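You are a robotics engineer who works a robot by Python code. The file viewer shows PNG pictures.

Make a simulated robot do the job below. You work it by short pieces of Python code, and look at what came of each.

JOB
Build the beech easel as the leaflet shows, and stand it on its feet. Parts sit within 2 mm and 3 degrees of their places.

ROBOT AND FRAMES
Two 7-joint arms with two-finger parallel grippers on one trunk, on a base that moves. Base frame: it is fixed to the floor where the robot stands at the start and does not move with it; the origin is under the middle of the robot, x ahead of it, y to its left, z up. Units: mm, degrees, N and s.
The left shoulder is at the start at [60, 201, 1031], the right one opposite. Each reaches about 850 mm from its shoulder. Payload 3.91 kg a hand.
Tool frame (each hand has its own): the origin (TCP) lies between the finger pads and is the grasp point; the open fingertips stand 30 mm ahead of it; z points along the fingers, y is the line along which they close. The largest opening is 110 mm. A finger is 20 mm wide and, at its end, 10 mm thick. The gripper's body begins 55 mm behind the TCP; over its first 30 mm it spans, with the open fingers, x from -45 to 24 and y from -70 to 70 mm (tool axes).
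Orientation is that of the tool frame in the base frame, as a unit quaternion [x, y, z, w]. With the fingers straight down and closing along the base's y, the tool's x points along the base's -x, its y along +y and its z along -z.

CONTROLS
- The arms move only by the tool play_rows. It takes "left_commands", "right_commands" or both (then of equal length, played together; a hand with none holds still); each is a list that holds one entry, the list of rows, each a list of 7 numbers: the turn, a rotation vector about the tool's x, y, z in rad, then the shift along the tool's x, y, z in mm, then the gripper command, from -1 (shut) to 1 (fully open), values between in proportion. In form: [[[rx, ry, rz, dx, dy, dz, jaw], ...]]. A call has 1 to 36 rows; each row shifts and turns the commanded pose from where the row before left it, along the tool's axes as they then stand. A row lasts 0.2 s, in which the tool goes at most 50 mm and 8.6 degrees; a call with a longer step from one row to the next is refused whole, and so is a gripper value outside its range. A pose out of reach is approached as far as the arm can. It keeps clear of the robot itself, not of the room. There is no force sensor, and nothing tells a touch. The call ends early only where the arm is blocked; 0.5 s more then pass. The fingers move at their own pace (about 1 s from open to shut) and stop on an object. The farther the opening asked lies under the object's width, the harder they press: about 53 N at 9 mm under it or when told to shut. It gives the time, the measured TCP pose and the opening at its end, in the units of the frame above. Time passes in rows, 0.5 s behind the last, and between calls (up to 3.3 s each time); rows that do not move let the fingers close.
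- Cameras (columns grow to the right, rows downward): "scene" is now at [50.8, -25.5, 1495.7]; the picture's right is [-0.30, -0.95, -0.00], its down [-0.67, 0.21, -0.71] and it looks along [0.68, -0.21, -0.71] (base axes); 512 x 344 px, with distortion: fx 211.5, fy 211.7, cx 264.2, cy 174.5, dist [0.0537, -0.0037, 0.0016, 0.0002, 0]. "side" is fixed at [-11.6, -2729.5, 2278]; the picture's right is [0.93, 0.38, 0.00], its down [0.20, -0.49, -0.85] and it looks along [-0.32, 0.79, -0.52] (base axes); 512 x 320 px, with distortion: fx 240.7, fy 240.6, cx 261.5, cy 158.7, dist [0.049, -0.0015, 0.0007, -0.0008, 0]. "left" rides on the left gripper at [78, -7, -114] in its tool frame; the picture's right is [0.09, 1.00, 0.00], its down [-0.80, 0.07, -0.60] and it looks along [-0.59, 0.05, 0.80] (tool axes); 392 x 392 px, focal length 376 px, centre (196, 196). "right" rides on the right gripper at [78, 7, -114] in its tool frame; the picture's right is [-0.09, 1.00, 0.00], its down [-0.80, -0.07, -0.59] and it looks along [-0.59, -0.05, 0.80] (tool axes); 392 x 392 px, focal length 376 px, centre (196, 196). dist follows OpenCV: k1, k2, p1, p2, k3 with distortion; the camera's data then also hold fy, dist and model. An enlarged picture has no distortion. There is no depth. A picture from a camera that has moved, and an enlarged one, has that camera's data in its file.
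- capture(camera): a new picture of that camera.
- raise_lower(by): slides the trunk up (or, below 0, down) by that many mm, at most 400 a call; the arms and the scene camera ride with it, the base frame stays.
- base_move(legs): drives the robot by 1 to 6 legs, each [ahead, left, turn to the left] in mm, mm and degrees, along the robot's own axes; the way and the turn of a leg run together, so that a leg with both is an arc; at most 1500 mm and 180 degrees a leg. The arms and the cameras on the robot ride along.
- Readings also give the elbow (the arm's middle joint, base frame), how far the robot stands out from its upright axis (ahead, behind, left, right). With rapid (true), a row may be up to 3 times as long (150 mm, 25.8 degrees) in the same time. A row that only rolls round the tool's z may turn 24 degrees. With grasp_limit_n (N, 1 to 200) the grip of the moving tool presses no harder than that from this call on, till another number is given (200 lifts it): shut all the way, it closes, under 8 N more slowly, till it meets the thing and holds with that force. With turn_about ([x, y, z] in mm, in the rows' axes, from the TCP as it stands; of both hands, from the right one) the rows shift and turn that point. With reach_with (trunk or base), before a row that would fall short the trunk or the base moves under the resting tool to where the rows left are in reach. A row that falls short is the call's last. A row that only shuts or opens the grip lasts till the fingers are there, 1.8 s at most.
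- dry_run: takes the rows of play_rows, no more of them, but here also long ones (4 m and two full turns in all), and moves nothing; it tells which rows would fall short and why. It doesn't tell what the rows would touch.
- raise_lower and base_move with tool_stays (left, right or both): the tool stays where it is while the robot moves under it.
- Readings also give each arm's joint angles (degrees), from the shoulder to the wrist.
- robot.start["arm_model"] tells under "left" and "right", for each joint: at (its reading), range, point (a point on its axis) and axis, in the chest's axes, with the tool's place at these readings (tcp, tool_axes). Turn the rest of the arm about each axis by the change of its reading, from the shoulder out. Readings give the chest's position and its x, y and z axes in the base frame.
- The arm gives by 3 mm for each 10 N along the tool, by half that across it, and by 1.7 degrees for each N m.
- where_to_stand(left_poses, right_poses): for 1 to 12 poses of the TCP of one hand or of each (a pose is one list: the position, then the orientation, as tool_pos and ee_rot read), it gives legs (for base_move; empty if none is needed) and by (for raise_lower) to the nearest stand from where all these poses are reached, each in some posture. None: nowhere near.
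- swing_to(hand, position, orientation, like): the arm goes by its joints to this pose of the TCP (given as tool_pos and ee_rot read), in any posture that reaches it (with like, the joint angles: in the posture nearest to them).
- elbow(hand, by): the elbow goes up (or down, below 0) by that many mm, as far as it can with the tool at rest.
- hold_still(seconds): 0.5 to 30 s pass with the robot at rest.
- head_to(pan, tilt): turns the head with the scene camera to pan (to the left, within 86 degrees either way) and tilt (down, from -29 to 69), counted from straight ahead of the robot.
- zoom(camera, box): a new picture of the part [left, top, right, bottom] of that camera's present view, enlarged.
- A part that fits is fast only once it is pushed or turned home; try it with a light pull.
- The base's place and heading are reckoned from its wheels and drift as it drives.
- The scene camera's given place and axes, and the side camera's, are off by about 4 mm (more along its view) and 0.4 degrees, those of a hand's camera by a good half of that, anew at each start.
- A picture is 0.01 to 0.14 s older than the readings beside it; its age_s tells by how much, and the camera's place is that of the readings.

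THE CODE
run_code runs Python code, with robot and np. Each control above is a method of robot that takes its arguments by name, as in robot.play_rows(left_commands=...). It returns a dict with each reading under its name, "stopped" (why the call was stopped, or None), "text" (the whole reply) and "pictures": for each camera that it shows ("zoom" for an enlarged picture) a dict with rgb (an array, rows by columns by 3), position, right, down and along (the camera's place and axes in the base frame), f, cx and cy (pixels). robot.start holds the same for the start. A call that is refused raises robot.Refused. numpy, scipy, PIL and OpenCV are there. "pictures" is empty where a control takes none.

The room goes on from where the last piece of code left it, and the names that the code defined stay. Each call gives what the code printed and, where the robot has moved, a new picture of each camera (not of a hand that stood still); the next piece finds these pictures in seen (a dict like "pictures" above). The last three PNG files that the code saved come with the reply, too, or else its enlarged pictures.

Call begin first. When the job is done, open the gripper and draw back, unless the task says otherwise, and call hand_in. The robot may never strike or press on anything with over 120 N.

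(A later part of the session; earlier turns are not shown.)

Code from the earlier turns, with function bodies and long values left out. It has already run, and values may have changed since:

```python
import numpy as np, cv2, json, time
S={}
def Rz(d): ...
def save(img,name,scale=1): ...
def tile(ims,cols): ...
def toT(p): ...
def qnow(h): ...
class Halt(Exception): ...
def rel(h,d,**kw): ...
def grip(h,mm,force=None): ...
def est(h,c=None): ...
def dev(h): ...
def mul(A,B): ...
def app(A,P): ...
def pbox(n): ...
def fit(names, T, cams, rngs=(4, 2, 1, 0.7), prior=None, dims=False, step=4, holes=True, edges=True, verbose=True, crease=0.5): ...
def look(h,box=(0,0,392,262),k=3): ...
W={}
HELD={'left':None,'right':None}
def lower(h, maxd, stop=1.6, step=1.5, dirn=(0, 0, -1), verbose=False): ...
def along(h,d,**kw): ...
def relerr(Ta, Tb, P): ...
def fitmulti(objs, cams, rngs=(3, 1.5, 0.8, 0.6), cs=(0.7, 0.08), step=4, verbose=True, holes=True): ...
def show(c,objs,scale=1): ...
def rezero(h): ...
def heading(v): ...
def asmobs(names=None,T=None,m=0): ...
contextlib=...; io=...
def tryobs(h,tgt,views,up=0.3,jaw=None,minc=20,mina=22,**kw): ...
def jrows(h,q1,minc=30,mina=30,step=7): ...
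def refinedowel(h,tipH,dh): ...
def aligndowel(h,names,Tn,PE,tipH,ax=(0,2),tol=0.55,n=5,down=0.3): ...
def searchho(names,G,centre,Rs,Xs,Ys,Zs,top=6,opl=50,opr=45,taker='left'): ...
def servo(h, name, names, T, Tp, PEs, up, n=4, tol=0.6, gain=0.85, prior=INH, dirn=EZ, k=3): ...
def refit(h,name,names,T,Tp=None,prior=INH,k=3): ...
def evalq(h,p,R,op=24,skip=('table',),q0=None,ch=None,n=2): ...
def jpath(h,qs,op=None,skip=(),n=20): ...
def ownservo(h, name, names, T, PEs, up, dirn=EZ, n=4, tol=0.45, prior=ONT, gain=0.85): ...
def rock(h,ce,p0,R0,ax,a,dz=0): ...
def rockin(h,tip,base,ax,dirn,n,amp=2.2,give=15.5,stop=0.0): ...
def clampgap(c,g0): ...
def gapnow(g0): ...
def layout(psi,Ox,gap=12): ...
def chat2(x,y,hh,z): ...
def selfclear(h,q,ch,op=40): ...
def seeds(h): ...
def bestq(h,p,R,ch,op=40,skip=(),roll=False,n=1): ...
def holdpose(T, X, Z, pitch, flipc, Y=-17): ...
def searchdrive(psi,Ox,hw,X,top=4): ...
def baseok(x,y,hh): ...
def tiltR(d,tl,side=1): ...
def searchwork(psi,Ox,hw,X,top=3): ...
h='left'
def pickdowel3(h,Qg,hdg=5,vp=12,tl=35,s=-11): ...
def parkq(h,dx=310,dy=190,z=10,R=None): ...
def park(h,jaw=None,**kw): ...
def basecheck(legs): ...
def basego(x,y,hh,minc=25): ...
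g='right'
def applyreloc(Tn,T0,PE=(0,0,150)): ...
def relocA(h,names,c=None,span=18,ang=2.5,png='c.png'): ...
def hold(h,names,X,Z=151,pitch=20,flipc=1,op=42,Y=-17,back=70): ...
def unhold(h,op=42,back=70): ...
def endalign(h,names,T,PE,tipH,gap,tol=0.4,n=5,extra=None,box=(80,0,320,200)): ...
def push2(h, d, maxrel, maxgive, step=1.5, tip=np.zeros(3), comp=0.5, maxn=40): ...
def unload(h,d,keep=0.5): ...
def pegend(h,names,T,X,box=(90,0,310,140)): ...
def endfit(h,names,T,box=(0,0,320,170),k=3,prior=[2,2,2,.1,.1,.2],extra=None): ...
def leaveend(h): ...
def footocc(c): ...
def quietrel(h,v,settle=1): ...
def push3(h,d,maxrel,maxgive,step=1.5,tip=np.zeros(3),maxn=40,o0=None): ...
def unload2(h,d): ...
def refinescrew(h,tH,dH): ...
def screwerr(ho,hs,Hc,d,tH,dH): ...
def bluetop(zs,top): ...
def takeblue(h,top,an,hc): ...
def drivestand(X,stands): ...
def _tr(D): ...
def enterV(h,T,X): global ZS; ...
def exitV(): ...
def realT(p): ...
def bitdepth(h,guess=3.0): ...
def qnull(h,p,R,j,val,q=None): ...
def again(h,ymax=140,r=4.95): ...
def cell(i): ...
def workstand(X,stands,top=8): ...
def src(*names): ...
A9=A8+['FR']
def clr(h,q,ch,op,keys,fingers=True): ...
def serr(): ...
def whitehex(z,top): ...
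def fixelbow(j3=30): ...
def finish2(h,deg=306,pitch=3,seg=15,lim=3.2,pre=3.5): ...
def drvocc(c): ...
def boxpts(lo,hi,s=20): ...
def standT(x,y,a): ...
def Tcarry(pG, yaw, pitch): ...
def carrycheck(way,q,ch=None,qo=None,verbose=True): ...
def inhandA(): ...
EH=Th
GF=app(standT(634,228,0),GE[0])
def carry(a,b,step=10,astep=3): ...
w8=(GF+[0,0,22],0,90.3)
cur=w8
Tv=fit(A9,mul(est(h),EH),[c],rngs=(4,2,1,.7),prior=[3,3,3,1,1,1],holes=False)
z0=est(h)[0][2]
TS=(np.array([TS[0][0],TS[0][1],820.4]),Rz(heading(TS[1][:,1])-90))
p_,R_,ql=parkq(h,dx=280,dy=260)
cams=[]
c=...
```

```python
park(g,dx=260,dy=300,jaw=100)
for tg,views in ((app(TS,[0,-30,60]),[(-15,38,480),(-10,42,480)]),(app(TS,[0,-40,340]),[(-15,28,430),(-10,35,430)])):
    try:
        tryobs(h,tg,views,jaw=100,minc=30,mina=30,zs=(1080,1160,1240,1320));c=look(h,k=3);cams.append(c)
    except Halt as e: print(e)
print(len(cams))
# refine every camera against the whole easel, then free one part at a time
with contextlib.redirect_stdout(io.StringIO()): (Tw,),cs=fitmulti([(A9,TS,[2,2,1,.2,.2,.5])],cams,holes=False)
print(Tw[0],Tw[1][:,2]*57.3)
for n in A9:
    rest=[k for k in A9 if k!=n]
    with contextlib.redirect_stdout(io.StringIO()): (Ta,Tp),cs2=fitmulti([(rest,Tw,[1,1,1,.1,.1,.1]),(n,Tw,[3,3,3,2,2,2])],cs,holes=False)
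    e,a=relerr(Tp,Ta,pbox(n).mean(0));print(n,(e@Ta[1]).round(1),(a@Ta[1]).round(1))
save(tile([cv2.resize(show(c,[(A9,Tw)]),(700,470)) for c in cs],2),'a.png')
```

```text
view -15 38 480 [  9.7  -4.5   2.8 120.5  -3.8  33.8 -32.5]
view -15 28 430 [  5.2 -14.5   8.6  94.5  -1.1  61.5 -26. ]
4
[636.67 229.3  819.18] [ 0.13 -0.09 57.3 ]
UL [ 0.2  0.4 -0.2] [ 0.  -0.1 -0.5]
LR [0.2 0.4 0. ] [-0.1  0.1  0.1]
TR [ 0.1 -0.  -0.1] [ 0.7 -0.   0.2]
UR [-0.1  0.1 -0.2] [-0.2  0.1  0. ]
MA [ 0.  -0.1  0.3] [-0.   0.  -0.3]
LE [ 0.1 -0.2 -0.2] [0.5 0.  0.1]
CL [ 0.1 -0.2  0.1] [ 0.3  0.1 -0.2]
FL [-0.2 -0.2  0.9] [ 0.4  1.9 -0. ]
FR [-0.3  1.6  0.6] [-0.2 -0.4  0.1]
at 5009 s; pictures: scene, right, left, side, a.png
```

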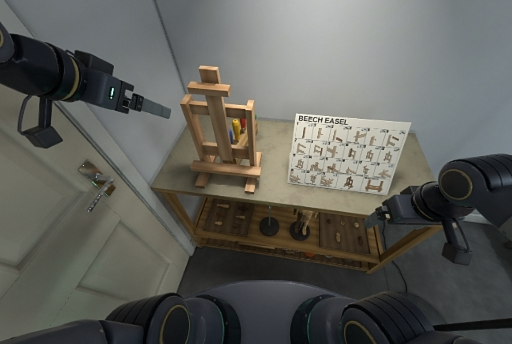

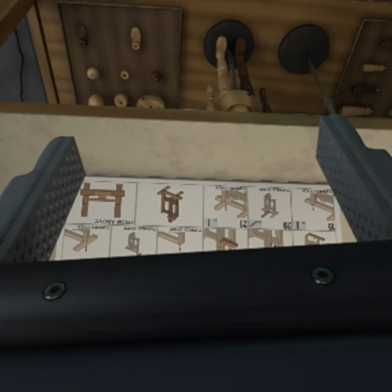

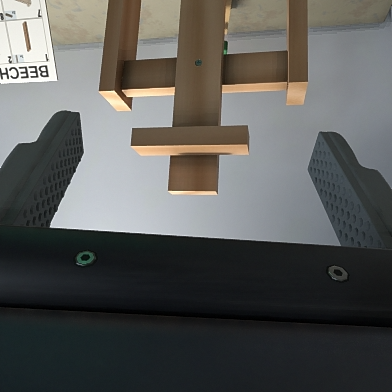

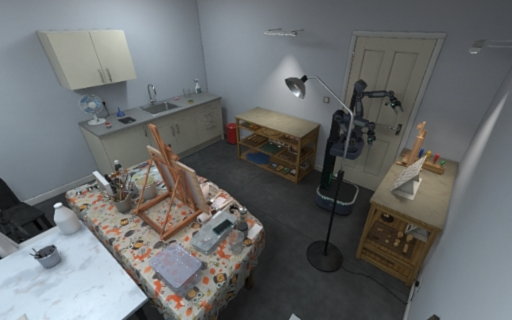

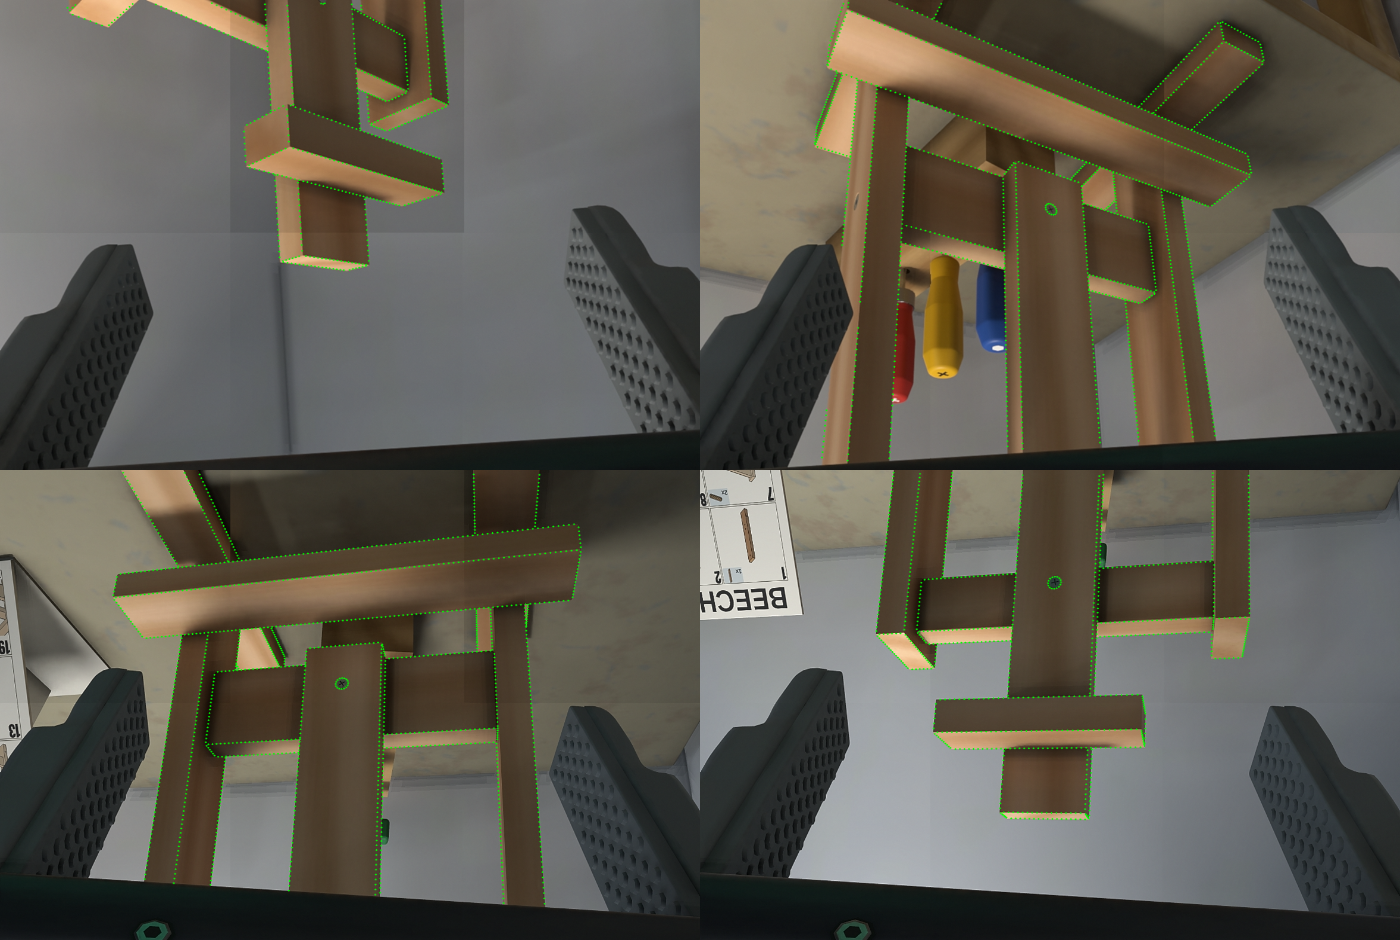

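```python
c2=[]
tryobs(h,app(TS,[0,-90,0]),[(-8,45,520),(0,45,520)],jaw=100,minc=30,mina=30,zs=(1080,1160,1240,1320));c2.append(look(h,k=3))
park(h,dx=240,dy=280,jaw=100)
tryobs(g,app(TS,[110,0,-5]),[(70,45,450),(65,50,450)],jaw=100,minc=30,mina=30,zs=(1080,1160,1240,1320));c2.append(look(g,k=3))
with contextlib.redirect_stdout(io.StringIO()): (Tw,),cs=fitmulti([(A9,Tw,[1,1,1,.2,.2,.3])],cams[1:3]+c2,holes=False)
for n in ('FL','FR'):
    with contextlib.redirect_stdout(io.StringIO()): (Ta,Tp),cs2=fitmulti([([k for k in A9 if k!=n],Tw,[1,1,1,.1,.1,.1]),(n,Tw,[3,3,3,2,2,2])],cs,holes=False)
    e,a=relerr(Tp,Ta,pbox(n).mean(0));print(n,(e@Ta[1]).round(1),(a@Ta[1]).round(1))
save(tile([cv2.resize(show(c,[(A9,Tw)]),(760,510)) for c in cs[2:]],2),'a.png')
park(g,dx=240,dy=330,jaw=100)
robot.hold_still(seconds=3)
z=robot.zoom(camera='scene',box=[150,55,420,205])['pictures']['zoom'];save(z['rgb'],'b.png',2)
print(S['left_opening'], S['right_opening'], est(h)[0], est(g)[0])
```

```text
view -8 45 520 [ 11.5 -13.7  11.7 128.3 -13.3  41.  -11.9]
view 70 45 450 [-10.7  34.2  -7.3  85.    7.3  49.3 -62.8]
FL [-0.2 -0.3  0.4] [ 0.2  1.4 -0. ]
FR [-0.2  0.3  0.6] [0.  1.6 0.3]
99.4 99.6 [ 186.05  288.22 1126.81] [ 273.99 -311.75 1125.23]
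at 5020 s; pictures: scene, right, left, side, a.png, b.png
```

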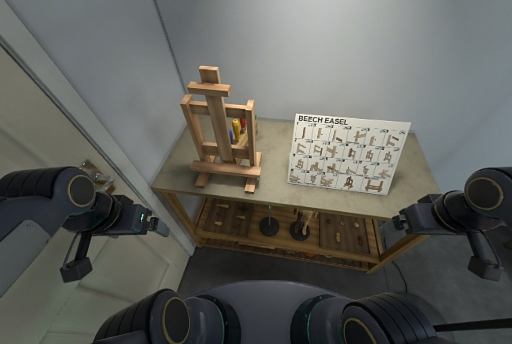

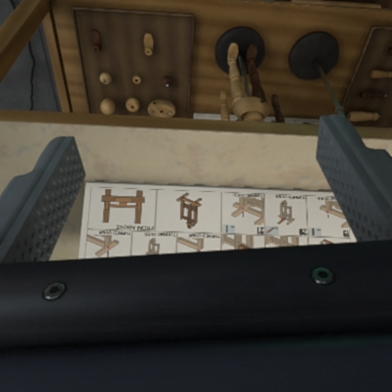

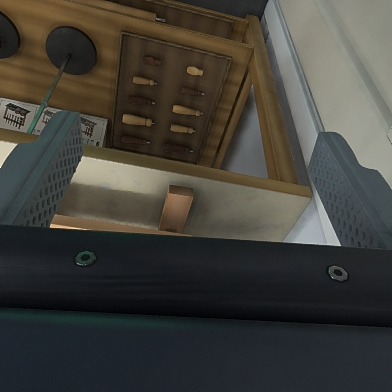

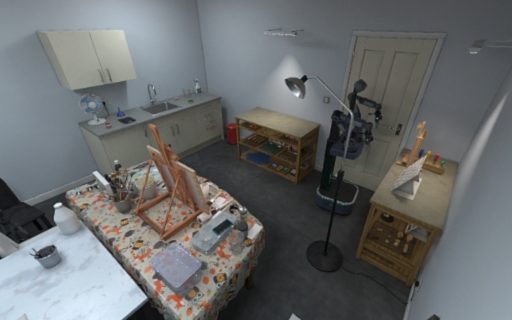

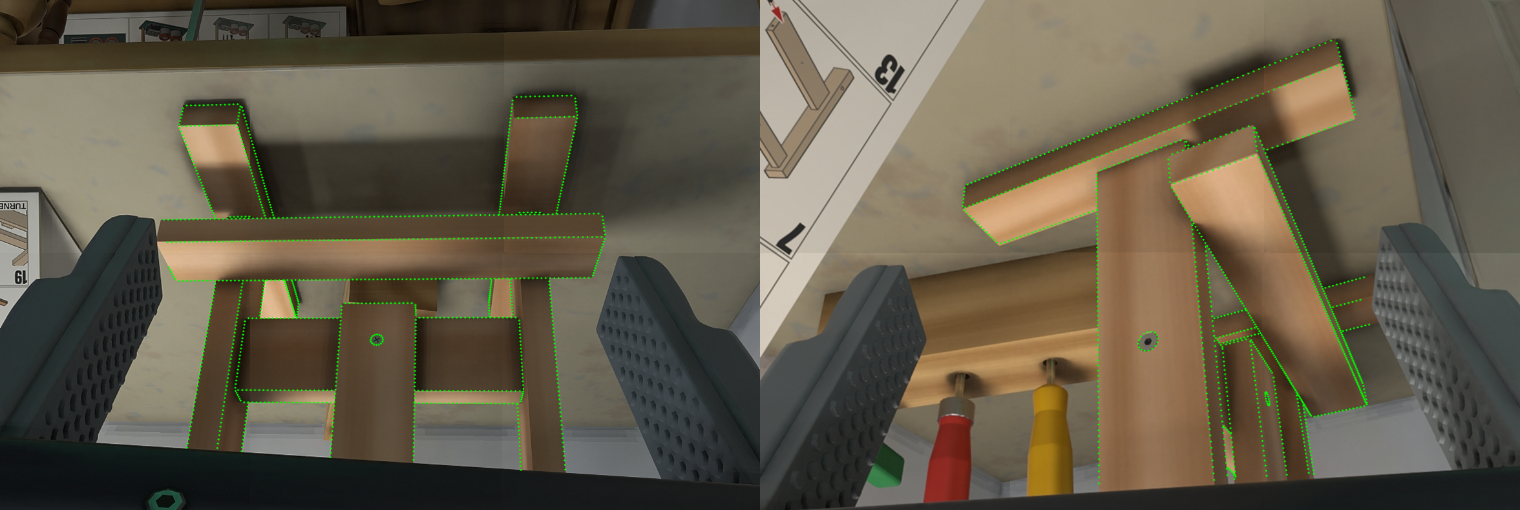

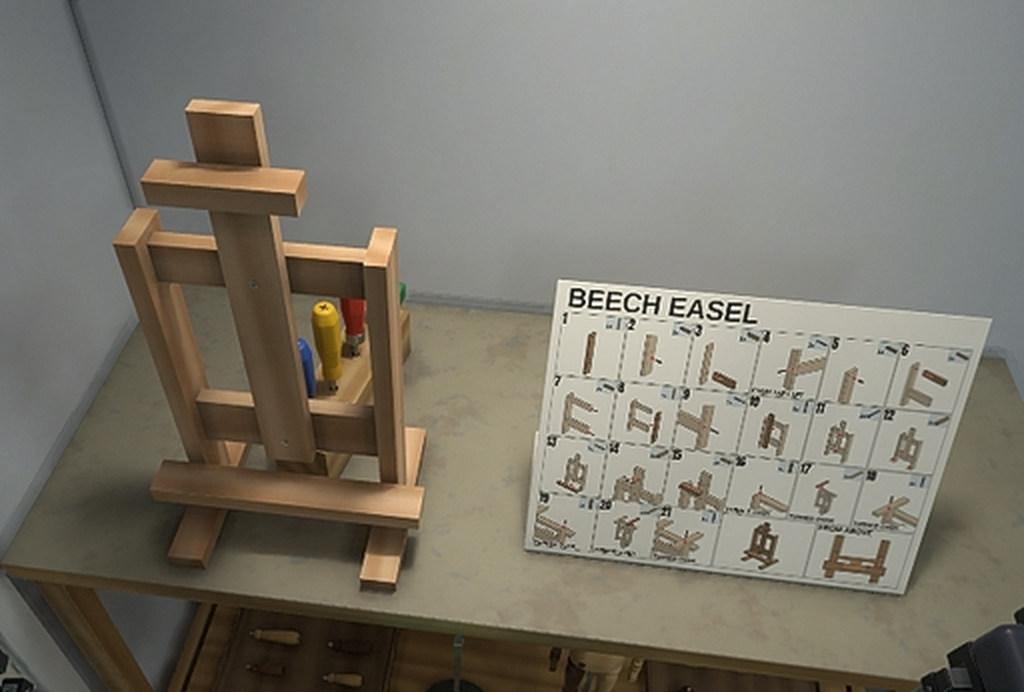

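Request:
hand_in()

```text
Handed in.
```

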